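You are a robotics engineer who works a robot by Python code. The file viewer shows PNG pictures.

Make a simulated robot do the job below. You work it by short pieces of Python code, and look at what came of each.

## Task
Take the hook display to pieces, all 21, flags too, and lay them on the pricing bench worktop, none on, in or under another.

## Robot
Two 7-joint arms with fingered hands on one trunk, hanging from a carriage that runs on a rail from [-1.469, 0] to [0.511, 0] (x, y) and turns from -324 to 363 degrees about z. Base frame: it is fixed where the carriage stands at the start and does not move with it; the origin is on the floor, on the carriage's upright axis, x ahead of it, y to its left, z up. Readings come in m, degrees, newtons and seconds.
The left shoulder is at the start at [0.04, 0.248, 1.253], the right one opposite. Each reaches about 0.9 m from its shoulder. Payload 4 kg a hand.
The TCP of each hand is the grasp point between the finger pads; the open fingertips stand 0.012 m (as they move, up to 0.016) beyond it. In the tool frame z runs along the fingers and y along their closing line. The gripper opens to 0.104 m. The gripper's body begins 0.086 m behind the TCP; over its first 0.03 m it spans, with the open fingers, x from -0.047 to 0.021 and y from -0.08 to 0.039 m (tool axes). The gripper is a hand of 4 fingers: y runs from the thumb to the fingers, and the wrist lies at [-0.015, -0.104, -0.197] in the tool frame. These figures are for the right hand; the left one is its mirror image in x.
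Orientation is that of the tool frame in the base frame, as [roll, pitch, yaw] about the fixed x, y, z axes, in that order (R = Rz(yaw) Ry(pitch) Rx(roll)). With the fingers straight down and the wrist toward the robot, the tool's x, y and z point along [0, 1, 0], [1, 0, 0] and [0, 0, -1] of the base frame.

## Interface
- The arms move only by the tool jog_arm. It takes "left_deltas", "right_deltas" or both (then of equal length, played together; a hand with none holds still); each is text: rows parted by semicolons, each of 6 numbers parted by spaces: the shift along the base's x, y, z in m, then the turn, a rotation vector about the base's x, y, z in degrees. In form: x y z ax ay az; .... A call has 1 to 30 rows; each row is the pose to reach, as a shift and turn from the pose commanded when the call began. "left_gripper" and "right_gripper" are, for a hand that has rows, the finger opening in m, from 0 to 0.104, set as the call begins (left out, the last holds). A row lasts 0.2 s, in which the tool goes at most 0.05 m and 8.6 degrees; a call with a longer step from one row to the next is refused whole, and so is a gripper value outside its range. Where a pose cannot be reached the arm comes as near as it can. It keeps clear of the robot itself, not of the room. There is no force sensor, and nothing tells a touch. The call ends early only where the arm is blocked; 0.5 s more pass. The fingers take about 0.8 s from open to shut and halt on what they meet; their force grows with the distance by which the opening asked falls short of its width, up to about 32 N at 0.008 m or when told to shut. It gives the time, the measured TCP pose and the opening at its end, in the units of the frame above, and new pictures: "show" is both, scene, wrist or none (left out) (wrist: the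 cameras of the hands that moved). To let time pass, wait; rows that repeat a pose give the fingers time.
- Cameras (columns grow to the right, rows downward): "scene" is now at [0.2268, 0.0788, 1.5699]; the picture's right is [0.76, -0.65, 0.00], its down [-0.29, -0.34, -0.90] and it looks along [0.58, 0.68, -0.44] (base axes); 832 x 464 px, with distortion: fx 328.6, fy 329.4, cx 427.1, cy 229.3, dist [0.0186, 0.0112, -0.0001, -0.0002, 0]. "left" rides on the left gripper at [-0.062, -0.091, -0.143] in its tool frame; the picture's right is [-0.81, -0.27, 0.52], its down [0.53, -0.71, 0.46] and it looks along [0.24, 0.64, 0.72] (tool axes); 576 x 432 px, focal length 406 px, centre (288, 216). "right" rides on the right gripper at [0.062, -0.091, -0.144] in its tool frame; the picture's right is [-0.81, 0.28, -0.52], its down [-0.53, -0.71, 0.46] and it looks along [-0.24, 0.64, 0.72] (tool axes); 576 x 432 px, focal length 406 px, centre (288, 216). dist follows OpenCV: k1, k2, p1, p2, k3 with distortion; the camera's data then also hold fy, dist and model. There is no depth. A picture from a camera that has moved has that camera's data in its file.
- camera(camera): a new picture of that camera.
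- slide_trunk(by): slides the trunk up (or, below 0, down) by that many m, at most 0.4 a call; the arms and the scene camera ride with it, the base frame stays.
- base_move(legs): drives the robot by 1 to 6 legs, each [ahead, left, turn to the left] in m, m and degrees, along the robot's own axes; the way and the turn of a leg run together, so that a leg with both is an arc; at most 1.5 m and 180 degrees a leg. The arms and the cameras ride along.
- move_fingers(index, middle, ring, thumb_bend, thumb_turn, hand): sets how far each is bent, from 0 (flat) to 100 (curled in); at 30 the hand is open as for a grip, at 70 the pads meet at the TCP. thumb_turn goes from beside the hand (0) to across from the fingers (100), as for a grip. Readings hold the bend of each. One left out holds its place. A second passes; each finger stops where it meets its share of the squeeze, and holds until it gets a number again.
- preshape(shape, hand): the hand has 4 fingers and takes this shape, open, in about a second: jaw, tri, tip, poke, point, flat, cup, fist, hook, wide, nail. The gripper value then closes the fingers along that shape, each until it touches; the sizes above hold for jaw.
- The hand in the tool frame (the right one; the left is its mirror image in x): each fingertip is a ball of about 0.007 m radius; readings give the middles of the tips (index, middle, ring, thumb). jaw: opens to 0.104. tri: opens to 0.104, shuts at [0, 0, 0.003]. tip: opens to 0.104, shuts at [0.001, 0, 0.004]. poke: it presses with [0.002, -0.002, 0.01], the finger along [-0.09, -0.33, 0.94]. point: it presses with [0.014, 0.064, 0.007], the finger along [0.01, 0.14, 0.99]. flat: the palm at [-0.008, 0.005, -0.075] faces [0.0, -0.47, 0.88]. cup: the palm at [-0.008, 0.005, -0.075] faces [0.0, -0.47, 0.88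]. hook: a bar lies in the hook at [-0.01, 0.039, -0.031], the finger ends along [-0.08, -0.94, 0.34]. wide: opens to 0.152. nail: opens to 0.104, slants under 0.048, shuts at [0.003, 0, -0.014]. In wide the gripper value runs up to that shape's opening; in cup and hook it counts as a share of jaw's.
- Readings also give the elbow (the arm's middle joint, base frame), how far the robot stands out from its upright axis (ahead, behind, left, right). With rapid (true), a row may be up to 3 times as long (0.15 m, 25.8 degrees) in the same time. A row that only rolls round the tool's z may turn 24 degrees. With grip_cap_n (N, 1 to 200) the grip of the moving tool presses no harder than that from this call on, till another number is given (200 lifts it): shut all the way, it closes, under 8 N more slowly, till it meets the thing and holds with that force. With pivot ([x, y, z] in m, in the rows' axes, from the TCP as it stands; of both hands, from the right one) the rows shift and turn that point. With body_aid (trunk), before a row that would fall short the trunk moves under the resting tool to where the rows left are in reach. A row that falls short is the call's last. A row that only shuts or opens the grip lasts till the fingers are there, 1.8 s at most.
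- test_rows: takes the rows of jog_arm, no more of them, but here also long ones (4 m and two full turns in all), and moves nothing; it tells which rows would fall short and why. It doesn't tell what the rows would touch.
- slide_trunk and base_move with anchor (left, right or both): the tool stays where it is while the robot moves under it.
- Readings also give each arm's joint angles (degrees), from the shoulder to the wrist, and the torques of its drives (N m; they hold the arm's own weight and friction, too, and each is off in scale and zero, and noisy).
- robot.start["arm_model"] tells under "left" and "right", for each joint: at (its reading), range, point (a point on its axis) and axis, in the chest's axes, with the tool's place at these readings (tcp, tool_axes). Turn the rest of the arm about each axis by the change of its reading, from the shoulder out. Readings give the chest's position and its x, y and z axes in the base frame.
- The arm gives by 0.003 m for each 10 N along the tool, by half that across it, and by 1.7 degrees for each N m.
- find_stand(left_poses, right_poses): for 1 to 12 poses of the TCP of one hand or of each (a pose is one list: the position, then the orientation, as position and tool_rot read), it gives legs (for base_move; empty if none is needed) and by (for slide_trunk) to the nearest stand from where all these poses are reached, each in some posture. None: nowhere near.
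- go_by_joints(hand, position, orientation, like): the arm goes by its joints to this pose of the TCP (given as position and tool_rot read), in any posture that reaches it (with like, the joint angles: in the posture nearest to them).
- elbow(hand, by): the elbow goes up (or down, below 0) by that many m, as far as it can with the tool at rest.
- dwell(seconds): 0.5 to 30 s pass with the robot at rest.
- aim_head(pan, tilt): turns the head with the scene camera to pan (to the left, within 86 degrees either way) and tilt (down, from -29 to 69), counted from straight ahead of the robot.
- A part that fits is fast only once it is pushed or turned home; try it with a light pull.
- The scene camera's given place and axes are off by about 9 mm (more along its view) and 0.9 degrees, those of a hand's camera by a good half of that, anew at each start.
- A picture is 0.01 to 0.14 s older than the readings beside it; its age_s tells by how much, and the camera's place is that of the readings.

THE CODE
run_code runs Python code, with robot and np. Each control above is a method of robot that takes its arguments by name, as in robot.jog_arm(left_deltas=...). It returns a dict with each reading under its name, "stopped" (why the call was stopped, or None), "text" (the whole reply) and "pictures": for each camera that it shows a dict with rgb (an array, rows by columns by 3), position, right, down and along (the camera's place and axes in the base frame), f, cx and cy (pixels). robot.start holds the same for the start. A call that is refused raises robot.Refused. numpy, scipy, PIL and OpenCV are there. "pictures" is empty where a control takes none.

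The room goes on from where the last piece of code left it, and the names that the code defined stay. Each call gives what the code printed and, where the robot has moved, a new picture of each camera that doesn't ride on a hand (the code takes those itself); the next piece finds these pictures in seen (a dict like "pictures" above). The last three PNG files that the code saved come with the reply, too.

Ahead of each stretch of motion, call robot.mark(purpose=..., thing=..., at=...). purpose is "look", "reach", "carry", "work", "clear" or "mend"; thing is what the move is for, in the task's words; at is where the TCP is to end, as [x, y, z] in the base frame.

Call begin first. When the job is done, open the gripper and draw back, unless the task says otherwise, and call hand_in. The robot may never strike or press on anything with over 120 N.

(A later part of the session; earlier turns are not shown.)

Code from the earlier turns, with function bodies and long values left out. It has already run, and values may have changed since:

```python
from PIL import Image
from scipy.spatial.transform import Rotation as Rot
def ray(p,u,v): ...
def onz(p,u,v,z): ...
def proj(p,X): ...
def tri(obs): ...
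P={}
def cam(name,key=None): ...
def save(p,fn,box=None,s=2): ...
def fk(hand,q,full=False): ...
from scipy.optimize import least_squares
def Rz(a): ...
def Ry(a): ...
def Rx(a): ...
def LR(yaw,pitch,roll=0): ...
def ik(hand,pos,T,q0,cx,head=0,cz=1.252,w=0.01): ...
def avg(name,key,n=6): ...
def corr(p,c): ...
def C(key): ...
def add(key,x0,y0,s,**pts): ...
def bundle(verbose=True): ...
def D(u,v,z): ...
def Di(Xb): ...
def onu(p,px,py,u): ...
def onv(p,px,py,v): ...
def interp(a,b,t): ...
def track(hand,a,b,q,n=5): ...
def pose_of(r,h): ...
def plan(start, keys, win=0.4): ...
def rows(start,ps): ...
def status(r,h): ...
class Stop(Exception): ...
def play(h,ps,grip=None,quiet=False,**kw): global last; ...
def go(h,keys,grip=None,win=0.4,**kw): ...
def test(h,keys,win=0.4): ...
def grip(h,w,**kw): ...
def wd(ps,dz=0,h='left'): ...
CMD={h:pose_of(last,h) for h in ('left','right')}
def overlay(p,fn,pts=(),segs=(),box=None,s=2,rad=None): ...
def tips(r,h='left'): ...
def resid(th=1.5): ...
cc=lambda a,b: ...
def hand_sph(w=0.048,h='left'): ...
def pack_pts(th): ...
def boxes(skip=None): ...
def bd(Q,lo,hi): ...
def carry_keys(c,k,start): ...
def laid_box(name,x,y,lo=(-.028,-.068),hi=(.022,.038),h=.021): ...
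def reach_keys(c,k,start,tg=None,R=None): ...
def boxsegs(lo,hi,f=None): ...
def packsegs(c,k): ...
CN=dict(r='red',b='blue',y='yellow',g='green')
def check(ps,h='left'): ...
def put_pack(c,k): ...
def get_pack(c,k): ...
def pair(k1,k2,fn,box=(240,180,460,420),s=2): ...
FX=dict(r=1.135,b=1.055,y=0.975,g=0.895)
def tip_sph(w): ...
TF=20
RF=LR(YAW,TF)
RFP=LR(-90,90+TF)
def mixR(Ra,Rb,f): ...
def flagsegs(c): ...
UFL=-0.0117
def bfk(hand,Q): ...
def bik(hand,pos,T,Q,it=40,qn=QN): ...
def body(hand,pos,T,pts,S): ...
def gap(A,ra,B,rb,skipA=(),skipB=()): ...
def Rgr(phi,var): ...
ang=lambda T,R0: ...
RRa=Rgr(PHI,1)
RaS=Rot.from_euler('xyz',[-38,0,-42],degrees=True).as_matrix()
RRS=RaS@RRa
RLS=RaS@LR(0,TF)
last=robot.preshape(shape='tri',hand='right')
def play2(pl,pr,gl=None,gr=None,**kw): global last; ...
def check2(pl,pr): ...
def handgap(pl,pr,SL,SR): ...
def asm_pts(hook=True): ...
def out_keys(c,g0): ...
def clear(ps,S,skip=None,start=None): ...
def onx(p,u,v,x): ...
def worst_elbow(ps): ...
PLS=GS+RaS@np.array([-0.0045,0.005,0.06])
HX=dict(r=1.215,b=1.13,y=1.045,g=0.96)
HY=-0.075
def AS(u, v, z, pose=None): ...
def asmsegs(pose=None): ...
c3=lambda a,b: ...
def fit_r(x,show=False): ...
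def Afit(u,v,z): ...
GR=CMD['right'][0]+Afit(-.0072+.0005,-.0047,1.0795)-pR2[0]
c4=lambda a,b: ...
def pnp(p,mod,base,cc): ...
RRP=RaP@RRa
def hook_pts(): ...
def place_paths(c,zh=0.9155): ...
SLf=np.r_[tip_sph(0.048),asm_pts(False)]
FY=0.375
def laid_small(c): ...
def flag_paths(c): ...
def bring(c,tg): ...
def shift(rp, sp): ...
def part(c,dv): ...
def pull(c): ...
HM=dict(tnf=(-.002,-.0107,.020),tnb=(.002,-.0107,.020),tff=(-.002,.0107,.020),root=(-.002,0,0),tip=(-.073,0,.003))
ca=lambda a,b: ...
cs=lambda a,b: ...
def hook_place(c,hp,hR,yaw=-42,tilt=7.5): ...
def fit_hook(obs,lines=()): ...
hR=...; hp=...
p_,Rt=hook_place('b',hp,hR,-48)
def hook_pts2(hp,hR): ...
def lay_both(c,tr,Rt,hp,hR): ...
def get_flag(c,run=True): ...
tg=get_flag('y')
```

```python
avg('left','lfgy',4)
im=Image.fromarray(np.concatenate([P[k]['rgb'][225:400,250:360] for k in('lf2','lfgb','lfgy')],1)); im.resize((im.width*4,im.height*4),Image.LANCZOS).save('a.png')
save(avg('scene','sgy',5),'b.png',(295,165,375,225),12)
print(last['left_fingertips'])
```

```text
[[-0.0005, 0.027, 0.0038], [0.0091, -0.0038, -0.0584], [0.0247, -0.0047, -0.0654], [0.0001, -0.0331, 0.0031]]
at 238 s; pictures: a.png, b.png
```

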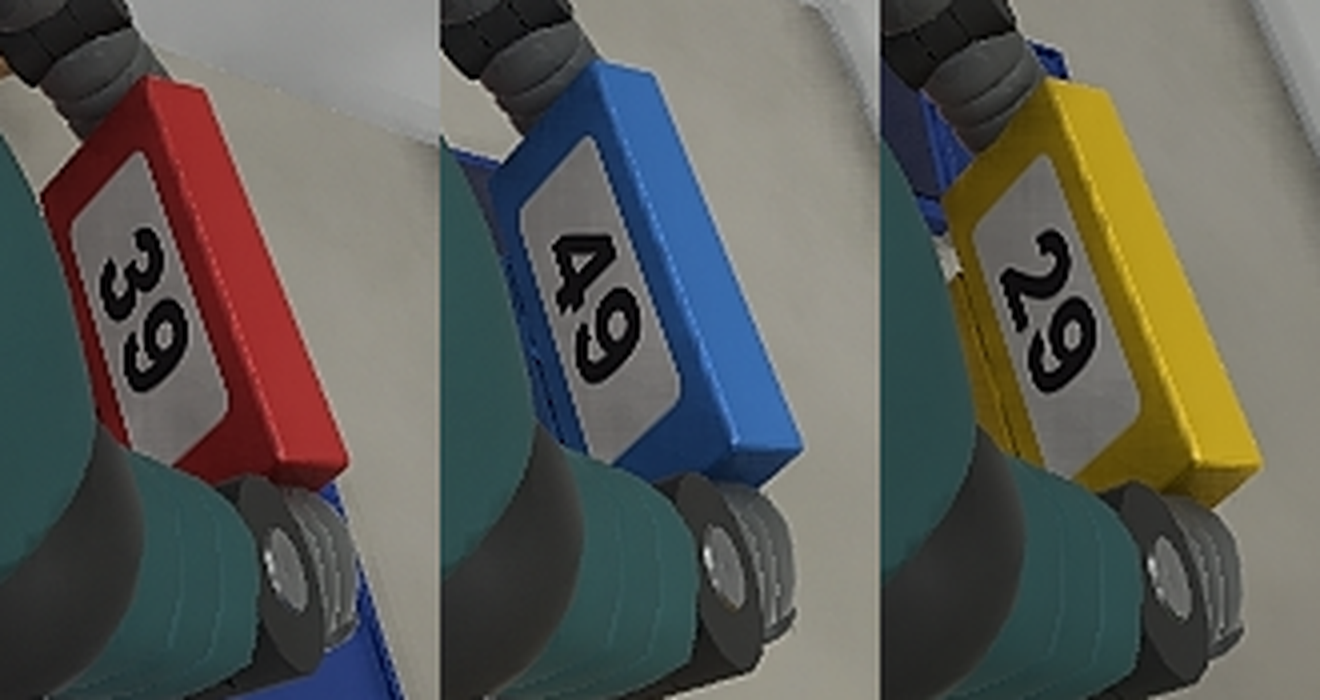

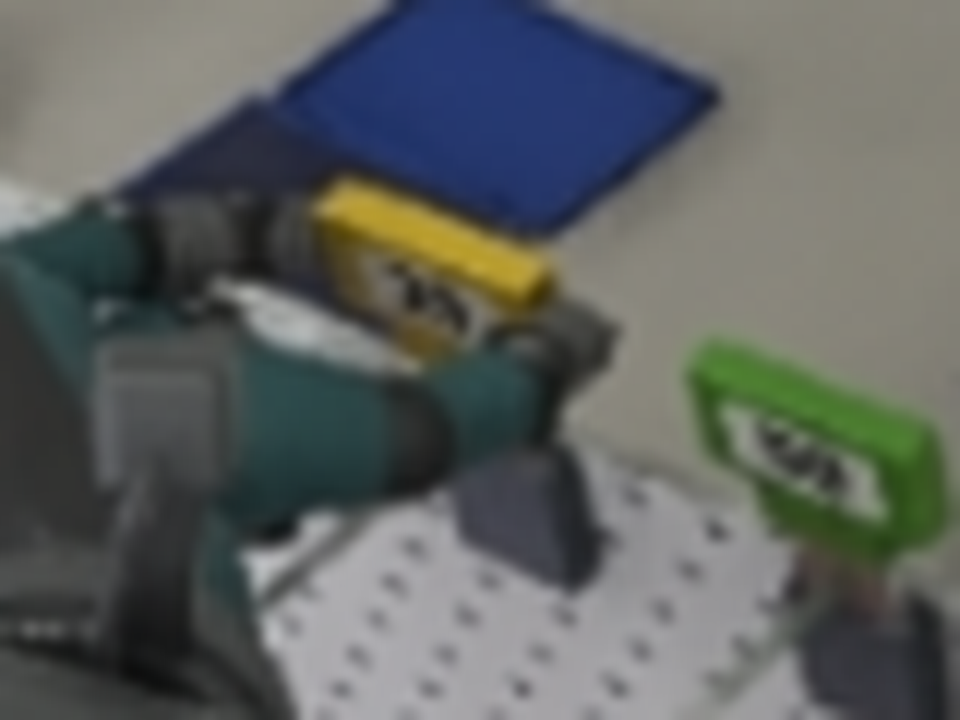

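```python
def cam_in_tool(key,r_pose):
    p=C(key); q=dict(p); P0,R=r_pose
    q['position']=R.T@(p['position']-P0)
    for k in('right','down','along'): q[k]=R.T@p[k]
    return q
pl_=cam_in_tool('lfgy',pose_of(last,'left'))
def flag_in_hand(px,ft,off):
    M=[(-.005,.0247,.0116),(.005,.0247,.0116),(-.005,-.0247,.0116),(.005,-.0247,.0116),(-.005,.0247,-.0116)]
    R0=LR(0,TF).T; uv=np.array([[250+(a-off)/4,225+b/4] for a,b in px]); ft=np.array(ft)
    def pose(x): return R0@(np.array([.0045,-.001,-.003])+x[:3]),R0@Rot.from_rotvec(np.radians(x[3:])).as_matrix()
    def f(x):
        p,R=pose(x); T=(ft-p)@R
        return np.r_[(proj(pl_,p+np.array(M)@R.T)-uv).ravel()/0.6,x[3:]/2,(T[0,1]+T[1,1])/0.001]
    s=least_squares(f,np.zeros(6),x_scale=[.001]*3+[1]*3); p,R=pose(s.x); print(s.x.round(4),'tips from flag middle (mm)',((ft-p)@R*1000).round(1).tolist())
flag_in_hand([(148,77),(205,87),(278,460),(347,463),(42,195)],[[0.0002,0.0288,0.0046],[0.0012,-0.0321,0.0032]],0)
flag_in_hand([(597,58),(653,72),(733,445),(803,448),(489,176)],[[-0.0005,0.0282,0.0045],[-0.0003,-0.0307,0.0031]],440)
flag_in_hand([(1050,77),(1107,92),(1195,462),(1263,464),(943,198)],[last['left_fingertips'][0],last['left_fingertips'][3]],880)
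```

```text
[-0.0005  0.     -0.0007 -0.2382 -2.1416 -1.0385] tips from flag middle (mm) [[-0.2, 29.8, 2.1], [-0.7, -31.1, 1.4]]
[-0.0009  0.0004  0.0018  0.228  -1.5571 -0.2235] tips from flag middle (mm) [[0.7, 28.8, 0.0], [-0.5, -30.1, 0.6]]
[ 0.0013 -0.0014  0.0013 -0.9027 -1.5355 -0.3135] tips from flag middle (mm) [[-2.2, 29.4, 1.4], [-2.8, -30.7, 0.2]]
at 238 s; pictures: none, as the robot has not moved
```

```python
bring('y',tg)
```

```text
22 0.32 [((20.2, 3, 32), 'gflag'), ((29.1, 0, 30), 'board'), ((36.8, 3, 32), 'gplate'), ((50.3, 3, 32), 'grod')] (0.043, 21, [30, 1])
left t 242.6 pos [1.1744 0.1187 1.1656] err [0.4 0.3 1.4] [ 0.1  0.1 -0.2] w 0.043 q [33.0, 13.0, -16.0, 99.0, 22.0, -73.0, 116.0] elb [0.72 0.31 1.08] chest z 1.3332  
[[-0.0005, 0.027, 0.0038], [0.0001, -0.0331, 0.0031]]
at 243 s; pictures: scene, a.png, b.png
```

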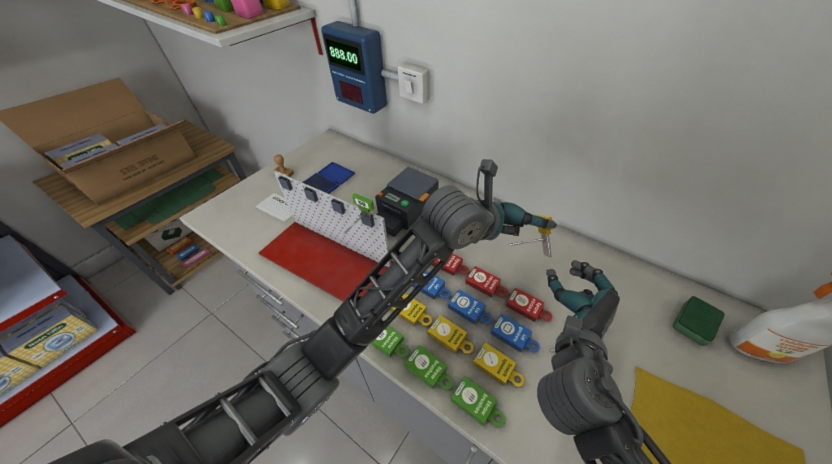

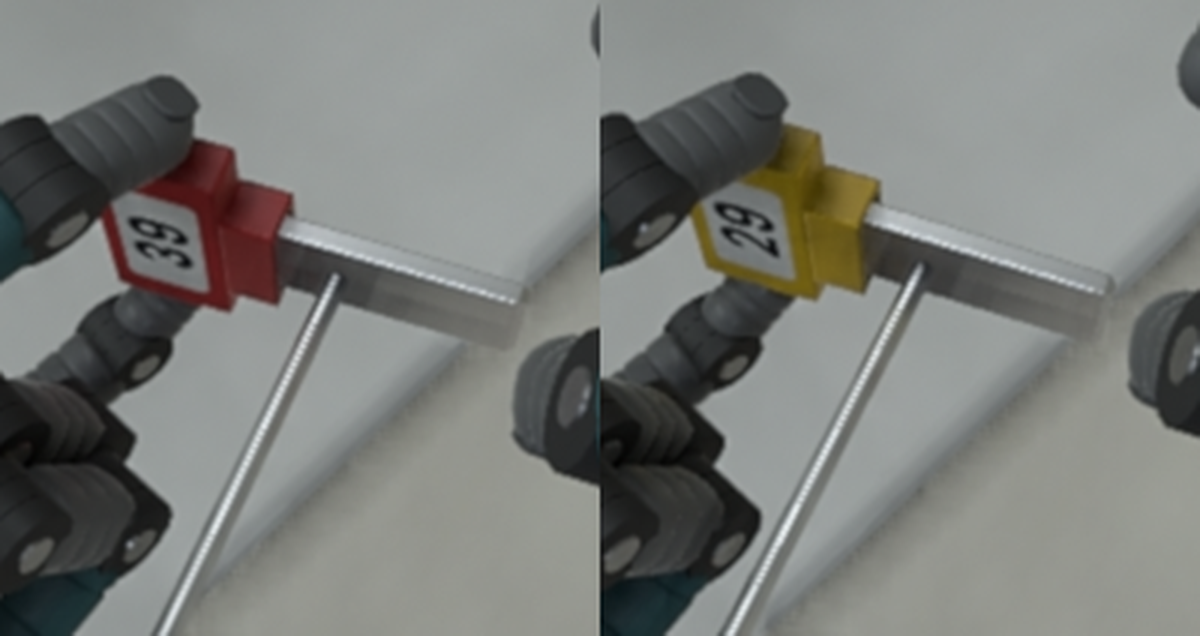

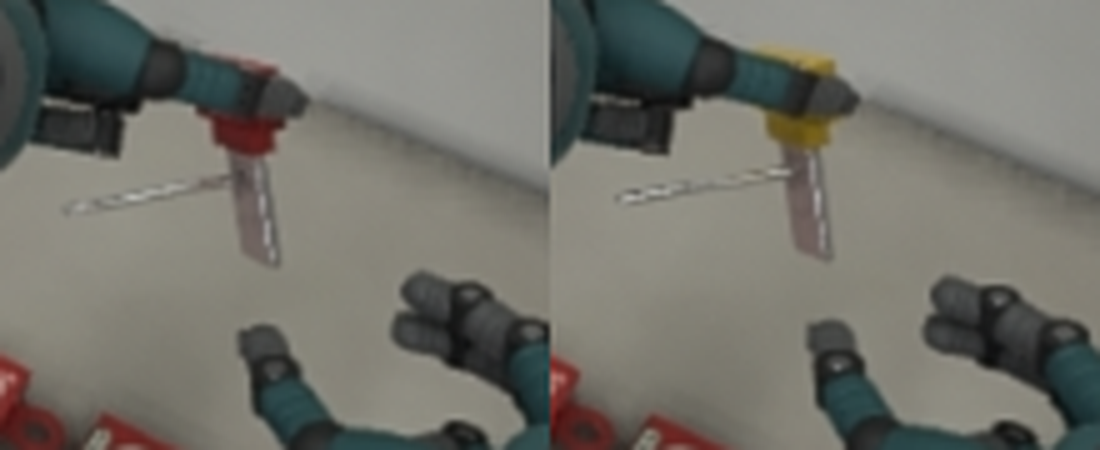

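```python
def shift2(rp,dvv):
    p=C('r3'); a=tri([(p,90+520/3,220+298/3),(C('s13'),495+277/5,205+267/5)])[0]
    o,d=ray(p,90+(rp[0]-600)/3,220+rp[1]/3); v=RaS[:,1]
    b=o+d*((a-o)@v+dvv)/(d@v); print('shift u,v,w',RaS.T@(b-a)); return b-a
def part(c,dv):
    G2=GR+dv+RaS@np.array([-0.0005,0.0,0.0012])
    pr=plan(CMD['right'],[(G2-0.025*RRS[:,2],RRS,0.10),(G2,RRS,0.06)],0.3); check(pr,'right')
    robot.mark(purpose='reach',thing='hook of the '+CN[c]+' flag',at=G2.tolist())
    play('right',pr,grip=0.04); avg('right','ra'+c,2)
    r=grip('right',0.0,grip_cap_n=20,quiet=True); print(r['right_fingertips'],r['right_gripper_width']); avg('right','rg'+c,2)
    pair('r5','rg'+c,'a.png',(150,200,370,400),3)
dv=shift2((1110,288),-0.001)
part('y',dv)
```

```text
shift u,v,w [ 0.001  -0.001   0.0023]
right t 244.0 pos [1.155  0.0842 1.1276] err [ 0.4 -1.6  0.4] [ 0.1  0.1 -0. ] w 0.038 q [48.0, 12.0, -65.0, 88.0, -20.0, -57.0, 150.0] elb [ 0.76 -0.29  1.13] chest z 1.3333  
[[0.0058, 0.003, 0.0039], [-0.0066, 0.0039, 0.0025], [-0.0255, -0.0071, -0.0599], [0.0004, -0.0092, 0.0033]] 0.0001
at 246 s; pictures: scene, a.png
```

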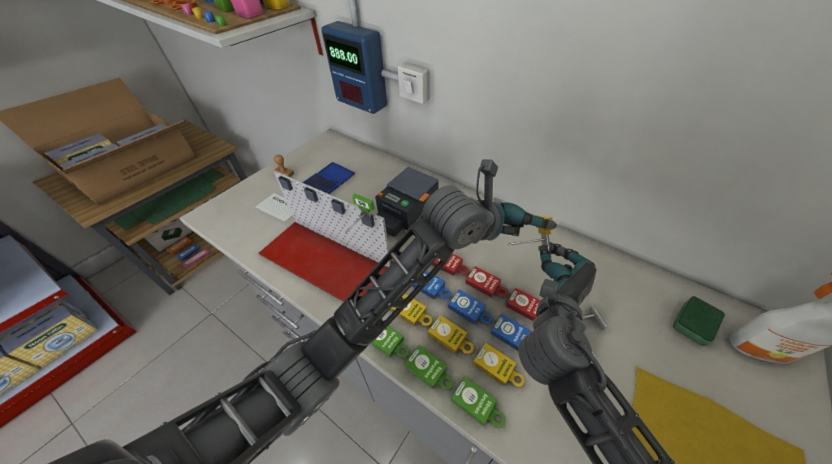

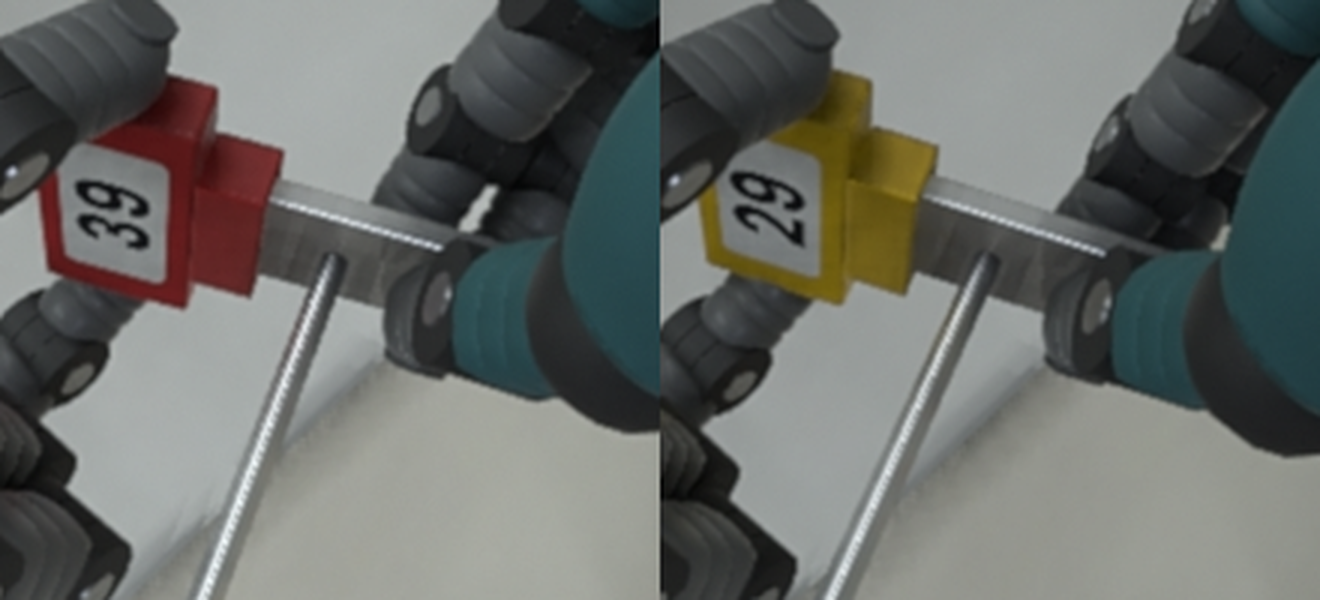

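```python
pull('y'); save(P['rsy'],'a.png',(90,190,390,432),4)
```

```text
left t 247.8 pos [1.1794 0.127  1.1767] err [-0.2  0.5 -0.1] [ 0.2  0.1 -0.1] w 0.0401 q [35.0, 13.0, -15.0, 98.0, 23.0, -74.0, 115.0] elb [0.73 0.31 1.09] chest z 1.3333  
right t 247.8 pos [1.1514 0.0799 1.1179] err [ 0.7 -0.3 -0.6] [ 0.   0.2 -0. ] w 0.0001 q [47.0, 12.0, -65.0, 88.0, -20.0, -57.0, 150.0] elb [ 0.76 -0.29  1.12] chest z 1.3333  
[[0.0071, 0.0039, 0.0047], [-0.0063, 0.0044, 0.0029], [-0.0249, -0.0049, -0.0659], [0.0005, -0.0098, 0.002]] [[-0.0005, 0.027, 0.0038], [0.0085, -0.0024, -0.0585], [0.0247, -0.0047, -0.0654], [0.0011, -0.0325, 0.0042]]
at 248 s; pictures: scene, b.png, c.png, a.png
```

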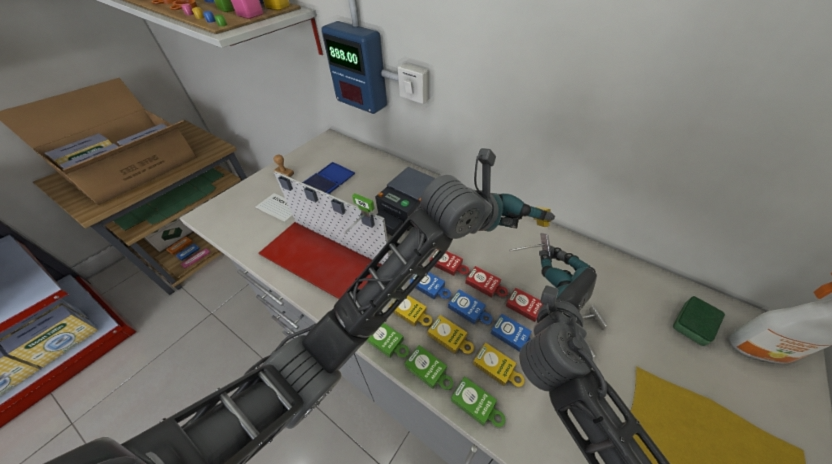

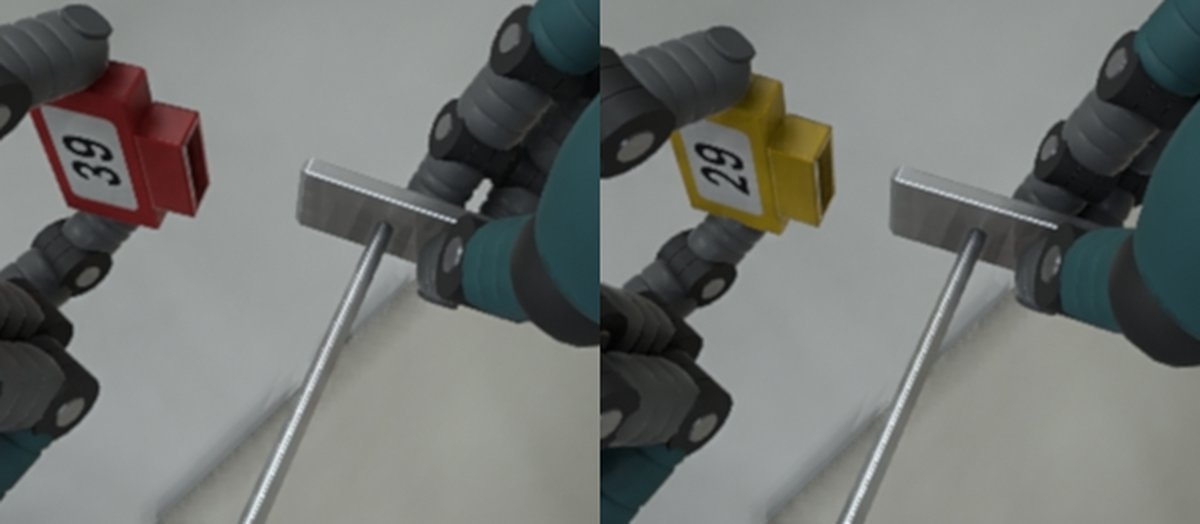

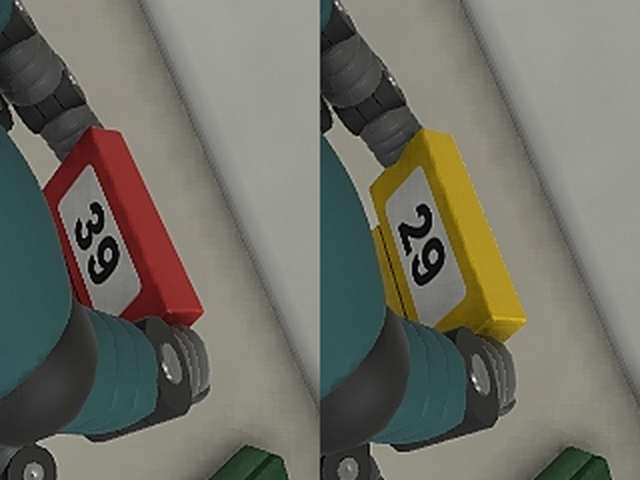

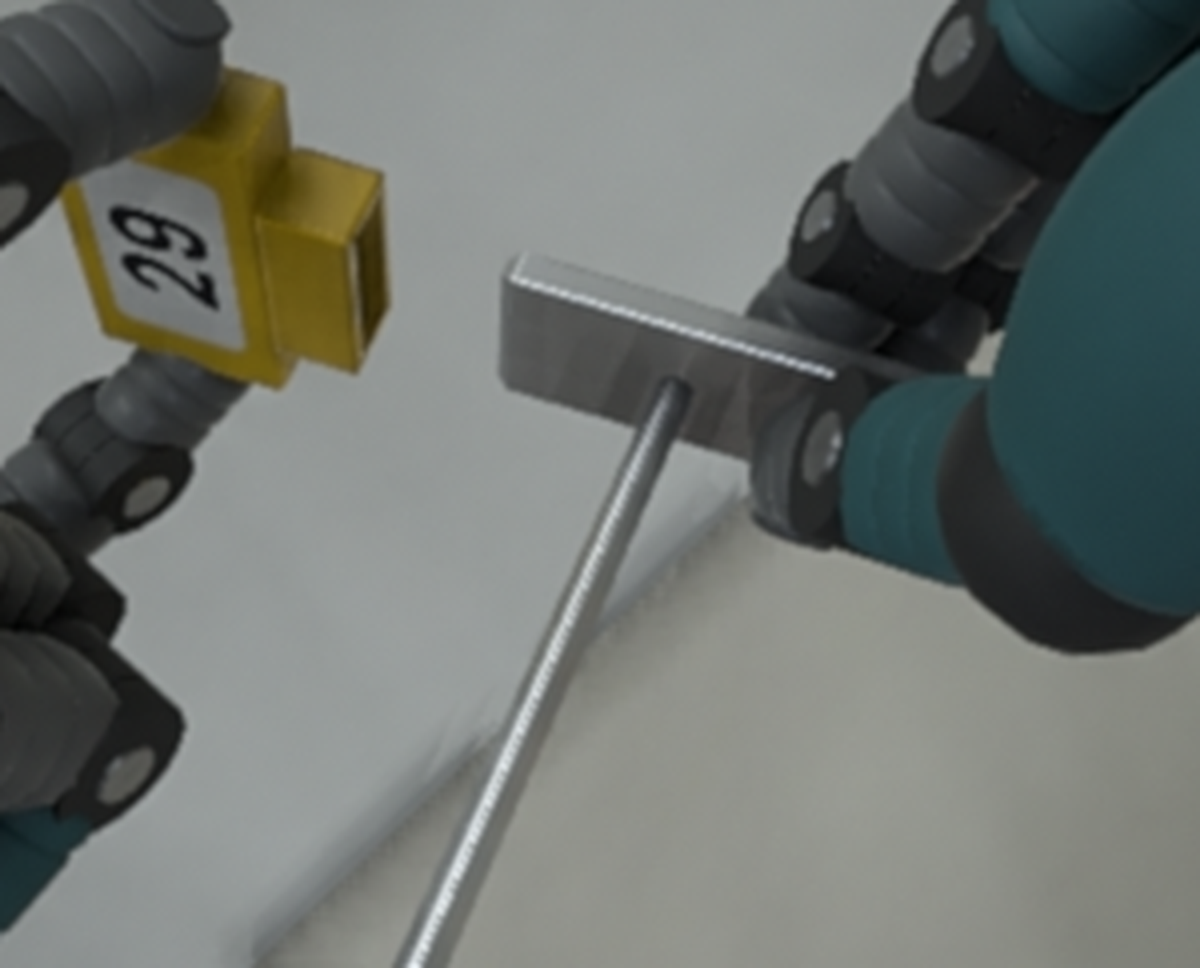

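```python
def lay_both(c,tr,Rt,hp,hR,zf=0.914):
    tl=np.array([FX[c],FY,zf]); s=CMD['left']
    mid=(s[0]+tl)/2*[1,1,0]+[0.015,-0.02,1.09]
    kl=[(mid,mixR(s[1],RFP,0.55),0.2),(tl+[0,0,0.06],RFP,0.2),(tl+[0,0,0.015],RFP,0.13),(tl,RFP,0.04)]
    kr=[(tr+[0,0,0.065],Rt,0.11),(tr+[0,0,0.015],Rt,0.10),(tr,Rt,0.04)]
    pl,pr=plan(s,kl,0.3),plan(CMD['right'],kr,0.3); SR=np.r_[hand_sph(0.002,'right'),hook_pts2(hp,hR)]
    a,b,g=clear(pl,SLf),clear(pr,SR),handgap(pl,pr,SLf,SR)
    print(len(pl),len(pr),wd(pl,0.08).min(),worst_elbow(pr).min(),a,b,g)
    if a[0][0][0]<4 or b[0][0][0]<4 or g[0]<0.008 or worst_elbow(pr).min()<-0.405: raise Stop()
    check2(pl,pr)
    robot.mark(purpose='carry',thing=CN[c]+' flag and its hook',at=tl.tolist())
    r=play2(pl,pr); print(r['right_fingertips'],r['stands out'])
    avg('right','rp'+c,2); avg('left','lq'+c,2)
    robot.mark(purpose='clear',thing=CN[c]+' flag and its hook',at=tl.tolist())
    r=play2([CMD['left']],[CMD['right']],gl=0.066,gr=0.02); laid_small(c)
    avg('right','ro'+c,2); avg('left','lr'+c,2)
    pair('rp'+c,'ro'+c,'a.png',(100,190,380,432),2); pair('lq'+c,'lr'+c,'b.png',(230,200,400,420),3)
hpN=RRa.T@np.array([-0.003,0.003,0.019]); hRN=RRa.T
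lay_both('y',np.array([HX['y'],HY,0.9165]),RRP,hpN,hRN)
```

```text
20 17 0.4 -0.385 [((6.3, 18, 27), 'foot'), ((11.2, 18, 1), 'y0'), ((14.5, 18, 0), 'bflagL'), ((16.7, 18, 10), 'g0')] [((12.1, 13, 24), 'bhookR'), ((21.1, 15, 27), 'y2'), ((43.1, 13, 24), 'bhookP'), ((45.9, 15, 26), 'b2')] (0.017, 0, [27, 18])
left t 252.3 pos [0.9743 0.3759 0.9137] err [-0.7  0.9 -0.3] [-0.1  0.2  0.1] w 0.0396 q [14.0, 61.0, -39.0, 113.0, 16.0, -67.0, 44.0] elb [0.59 0.52 1.17] chest z 1.3331  
right t 252.3 pos [ 1.0456 -0.0758  0.9165] err [ 0.6 -0.8  0. ] [-0.3 -0.2  0.2] w 0.0001 q [45.0, 26.0, -77.0, 97.0, -1.0, -85.0, 120.0] elb [ 0.74 -0.37  1.12] chest z 1.3331  
[[0.0084, 0.0028, 0.0034], [-0.0057, 0.0019, 0.0038], [-0.025, -0.004, -0.0648], [0.0008, -0.0096, 0.0028]] [0.594, 0.094, 0.605, 0.435]
left t 253.6 pos [0.9745 0.3759 0.9141] err [-0.5  0.9  0.1] [-0.1  0.2  0.1] w 0.0683 q [14.0, 61.0, -39.0, 113.0, 16.0, -67.0, 44.0] elb [0.59 0.52 1.17] chest z 1.3331  
right t 253.6 pos [ 1.0458 -0.0757  0.9169] err [ 0.8 -0.7  0.4] [-0.3 -0.2  0.2] w 0.0202 q [45.0, 26.0, -77.0, 97.0, -1.0, -85.0, 120.0] elb [ 0.74 -0.37  1.12] chest z 1.3331
at 254 s; pictures: scene, a.png, b.png
```

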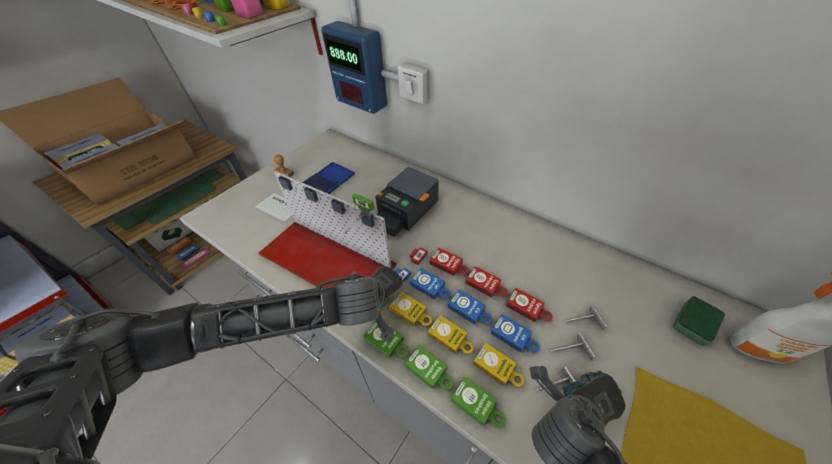

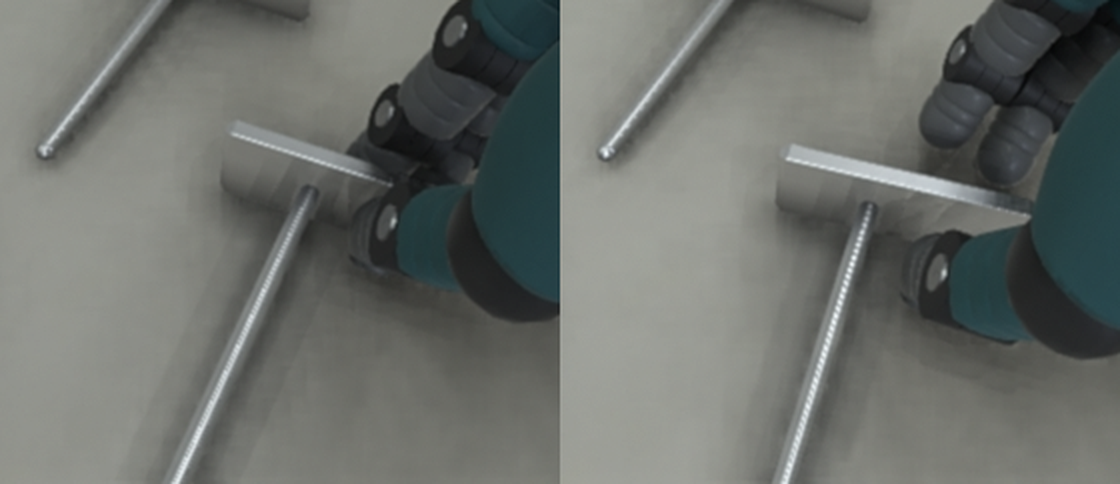

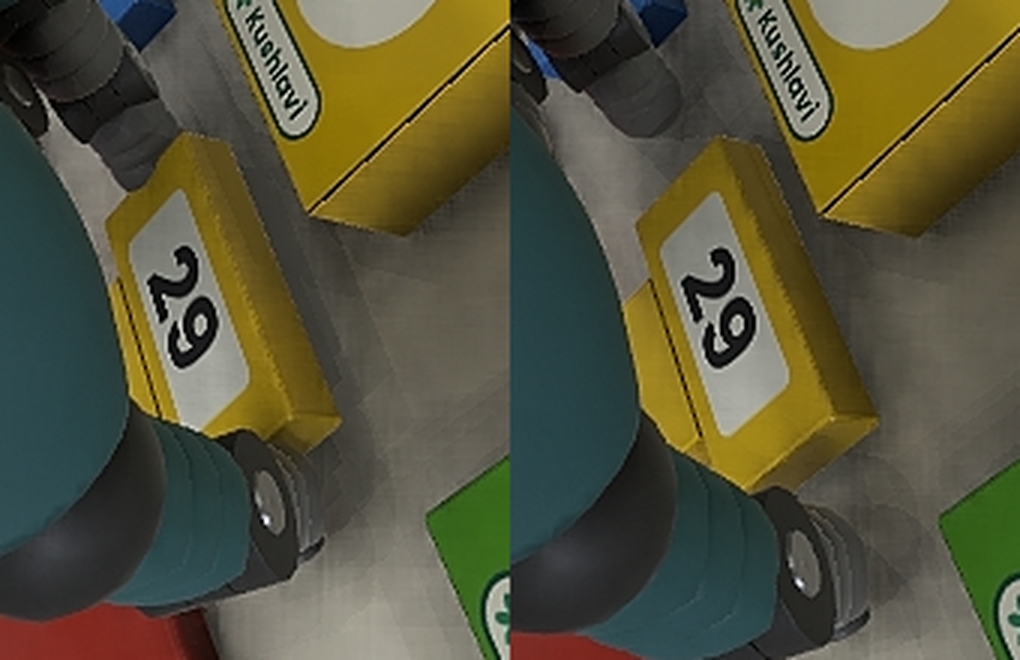

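```python
UFL_=UFL; UFL=UFL+0.0005
try: tg=get_flag('g')
finally: UFL=UFL_
im=Image.fromarray(np.concatenate([P[k]['rgb'][225:400,250:360] for k in('lf2','lfgy','lfgg')],1)); im.resize((im.width*4,im.height*4),Image.LANCZOS).save('a.png')
```

```text
24 14 0.29 -0.391 [((7.0, 21, 6), 'grod'), ((8.5, 21, 9), 'gflag'), ((15.7, 0, 0), 'bflagL'), ((18.9, 0, 9), 'yflagL')] [((21.2, 0, 9), 'yhookP'), ((31.2, 0, 9), 'yhookR')] (0.199, 9, [16, 16])
on the way [((15.7, 0, 0), 'bflagL'), ((18.9, 0, 9), 'yflagL'), ((21.3, 0, 0), 'y0'), ((22.5, 0, 9), 'g0')]
left t 258.9 pos [1.0448 0.4625 1.1345] err [-0.1  0.6 -0.5] [-0.2 -0.  -0.1] w 0.0683 q [0.0, 50.0, -8.0, 121.0, -18.0, -78.0, 150.0] elb [0.55 0.49 1.12] chest z 1.3333  
right t 258.9 pos [1.1131 0.0432 1.1366] err [1.7 1.1 0.1] [-0.1 -0.1 -0.3] w 0.0206 q [45.0, 21.0, -65.0, 102.0, -18.0, -62.0, 149.0] elb [ 0.75 -0.35  1.12] chest z 1.3333  
left t 260.6 pos [1.0452 0.4624 1.1345] err [ 0.3  0.5 -0.5] [-0.2 -0.  -0.2] w 0.0425 q [0.0, 50.0, -8.0, 121.0, -18.0, -78.0, 150.0] elb [0.55 0.49 1.12] chest z 1.3333  
[array([-0.0074,  0.0736,  1.1334]), array([-0.0085,  0.0137,  1.1337])]
at 261 s; pictures: scene, c.png, a.png
```

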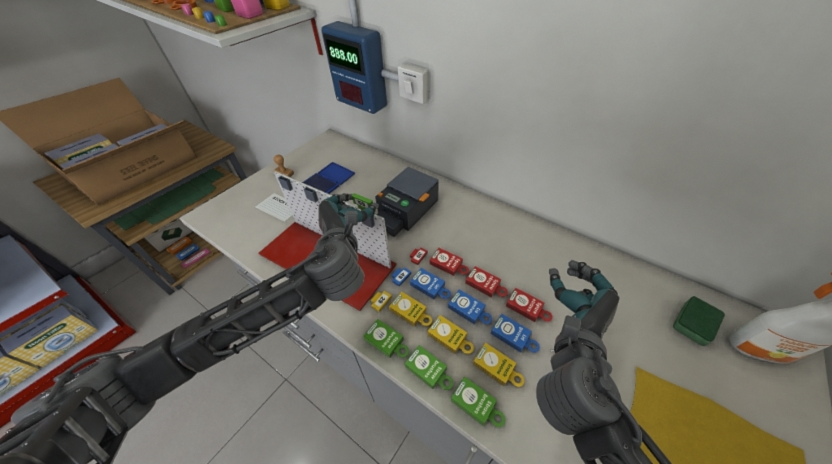

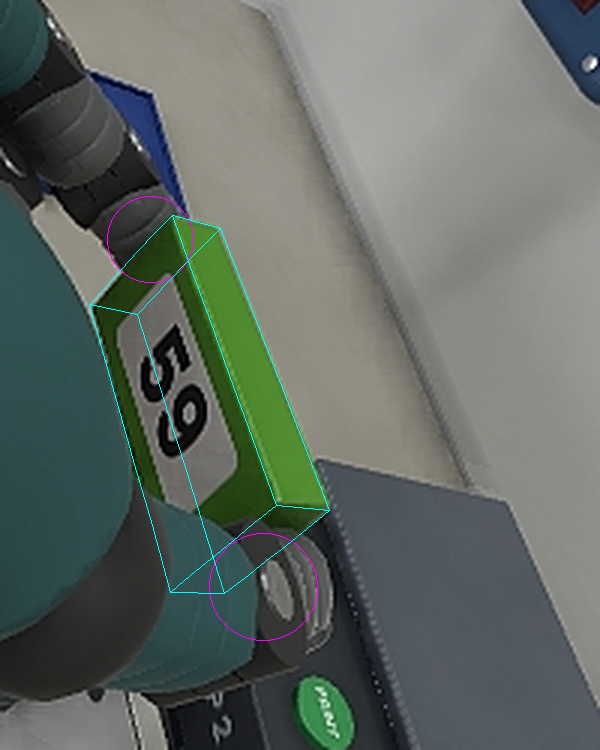

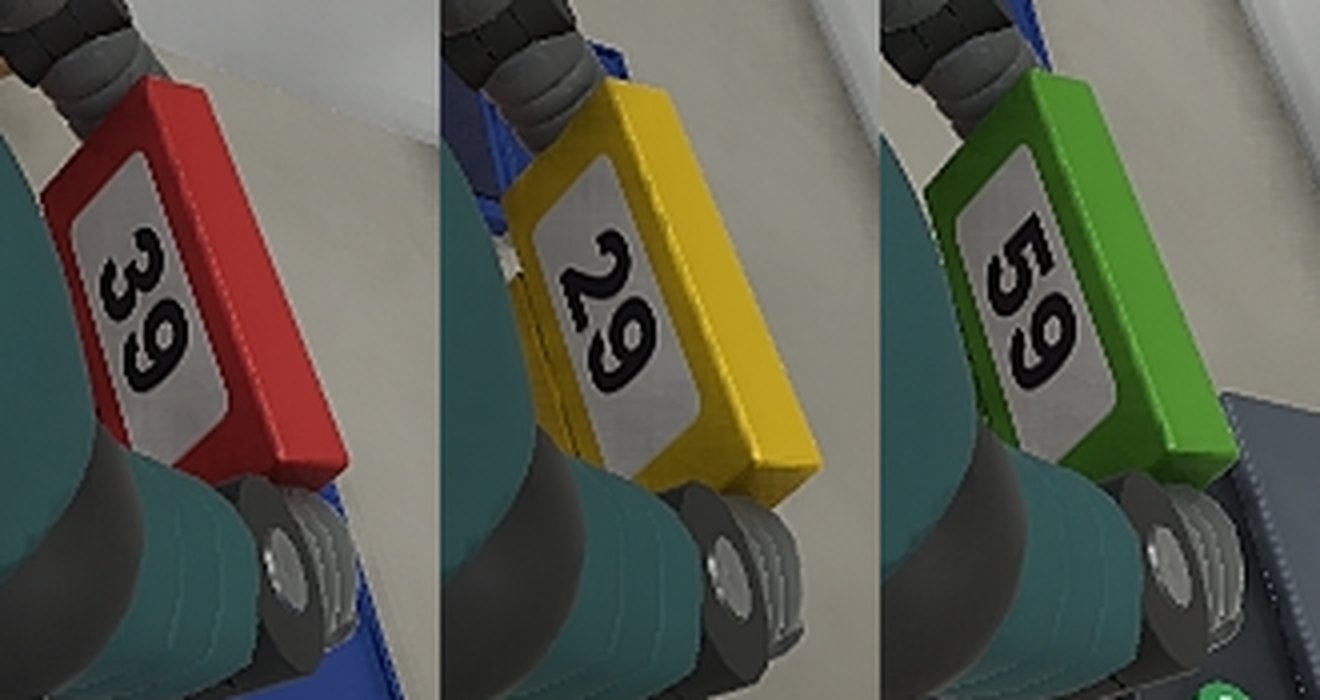

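```python
def out_keys(c,g0):
    return [(g0+[0,0,0.04],RF,0.04),(g0+[0,0,0.068],RF,0.10),(PLS+RaS@np.array([0,0.04,0.02]),RLS,0.22),(PLS,RLS,0.12)]
bring('g',tg)
```

```text
18 0.37 [((24.0, 1, 32), 'board'), ((153.0, 1, 32), 'printer'), ((167.1, 7, 32), 'r1'), ((167.6, 8, 32), 'r2')] (0.043, 17, [30, 1])
left t 264.7 pos [1.1741 0.1201 1.1633] err [ 0.1  1.7 -0.9] [ 0.1 -0.3  0.1] w 0.0418 q [37.0, 23.0, -25.0, 99.0, 28.0, -68.0, 125.0] elb [0.73 0.36 1.1 ] chest z 1.3328  
[[-0.0003, 0.0279, 0.0038], [0.0007, -0.0311, 0.0033]]
at 265 s; pictures: scene, a.png, b.png
```

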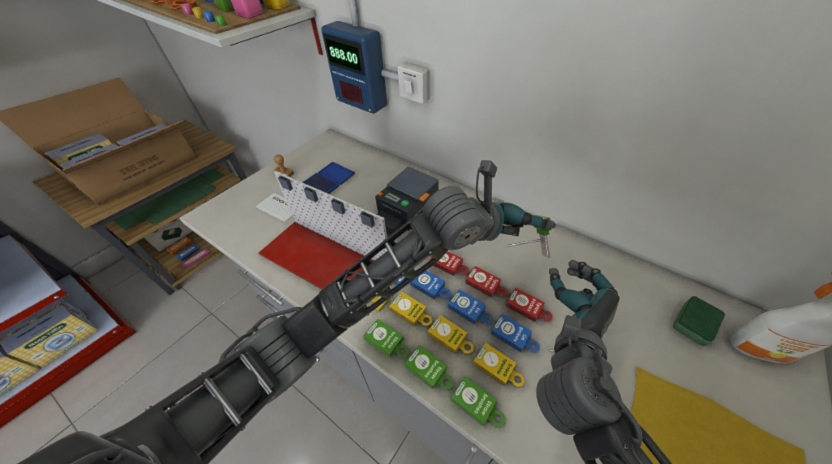

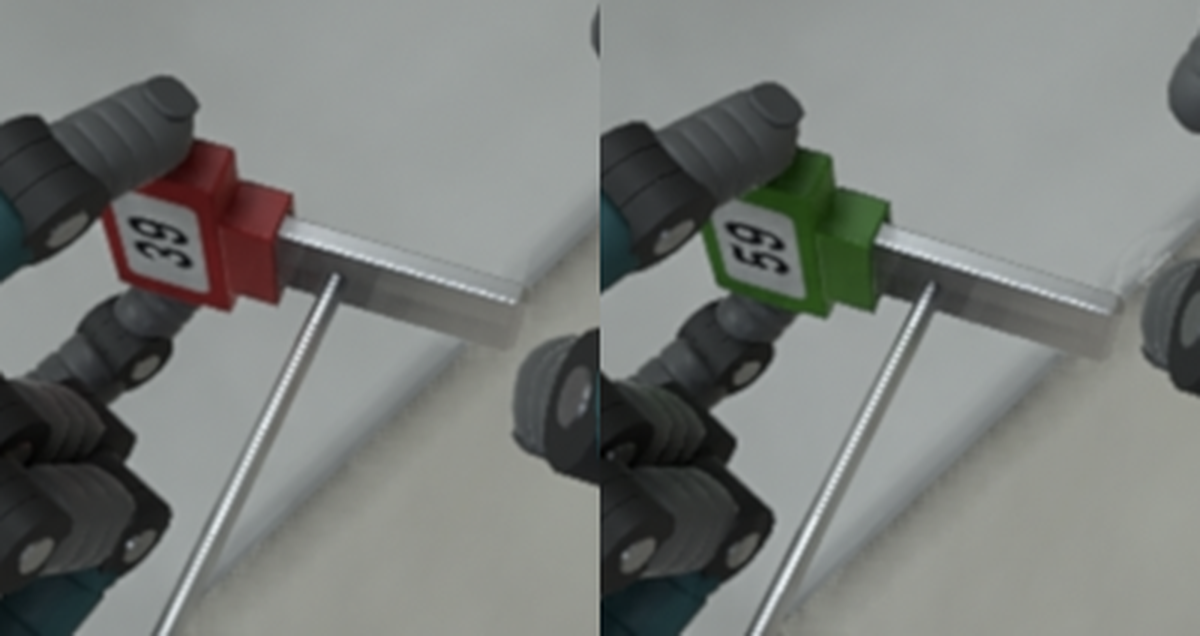

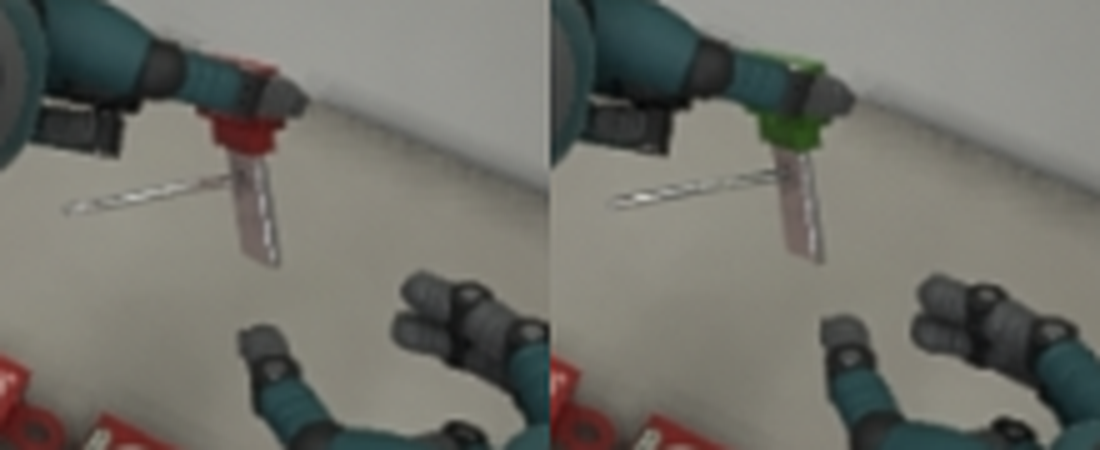

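```python
a=tri([(C('r3'),90+520/3,220+298/3),(C('s13'),495+277/5,205+267/5)])[0]
o,d=ray(C('rwg'),90+(1118-600)/3,220+308/3); v=RaS[:,1]
dv=o+d*((a-o)@v+0.001)/(d@v)-a; print(RaS.T@dv)
assert np.linalg.norm(dv)<0.005
part('g',dv)
```

```text
[-0.0028  0.001   0.0012]
right t 266.2 pos [1.1529 0.0892 1.1251] err [0.5 0.3 0.1] [-0.1 -0.3 -0.1] w 0.0393 q [49.0, 11.0, -66.0, 88.0, -20.0, -58.0, 150.0] elb [ 0.77 -0.29  1.13] chest z 1.3323  
[[0.0066, 0.0039, 0.0042], [-0.0072, 0.0037, 0.0027], [-0.0256, -0.0072, -0.0586], [0.0005, -0.0105, 0.0015]] 0.0008
at 268 s; pictures: scene, a.png
```

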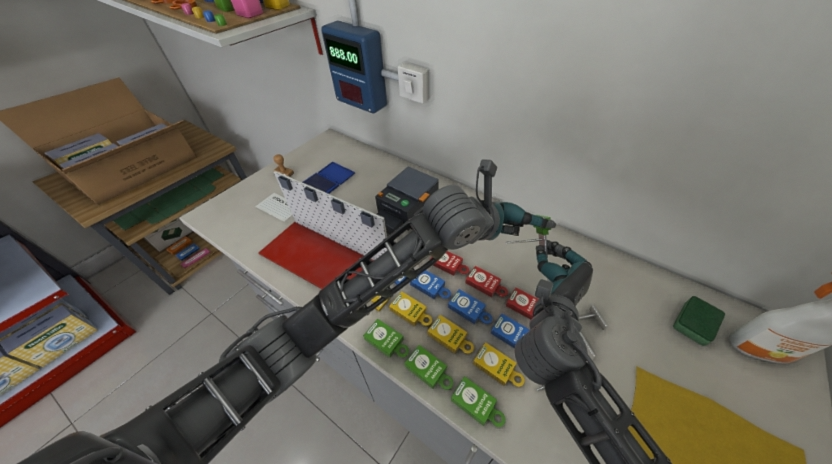

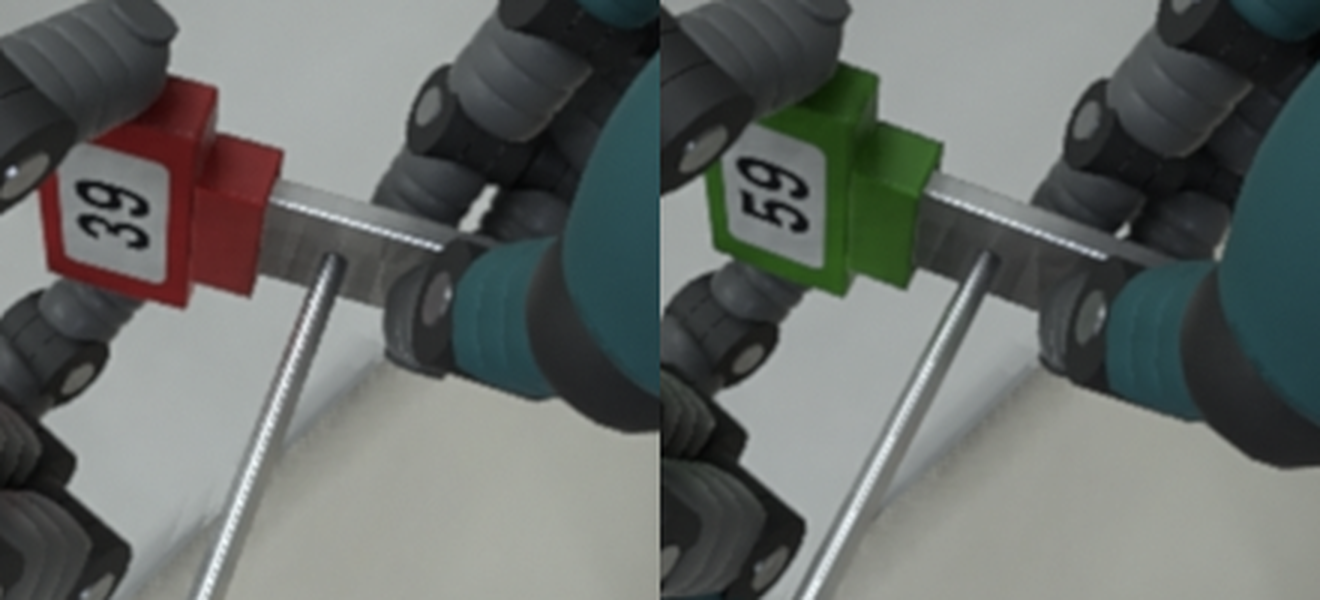

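```python
wp=RaS@np.array([-0.025,0,1.0])
pull('g'); save(P['rsg'],'a.png',(90,190,390,432),4)
```

```text
left t 269.8 pos [1.18   0.1253 1.1766] err [-0.3 -0.7 -0.2] [ 0.1 -0.3  0.1] w 0.0401 q [39.0, 23.0, -24.0, 98.0, 29.0, -69.0, 124.0] elb [0.74 0.36 1.11] chest z 1.3323  
right t 269.8 pos [1.1491 0.0844 1.1179] err [1.  0.7 1.5] [-0.2 -0.1 -0.2] w 0.0002 q [48.0, 12.0, -66.0, 88.0, -21.0, -57.0, 151.0] elb [ 0.77 -0.29  1.12] chest z 1.3323  
[[0.009, 0.0022, 0.0032], [-0.0083, 0.0036, 0.004], [-0.0251, -0.005, -0.065], [-0.0009, -0.0102, 0.0023]] [[-0.0003, 0.0279, 0.0038], [0.0083, -0.0019, -0.0595], [0.0249, -0.0042, -0.0659], [0.0007, -0.0311, 0.0033]]
at 270 s; pictures: scene, b.png, c.png, a.png
```

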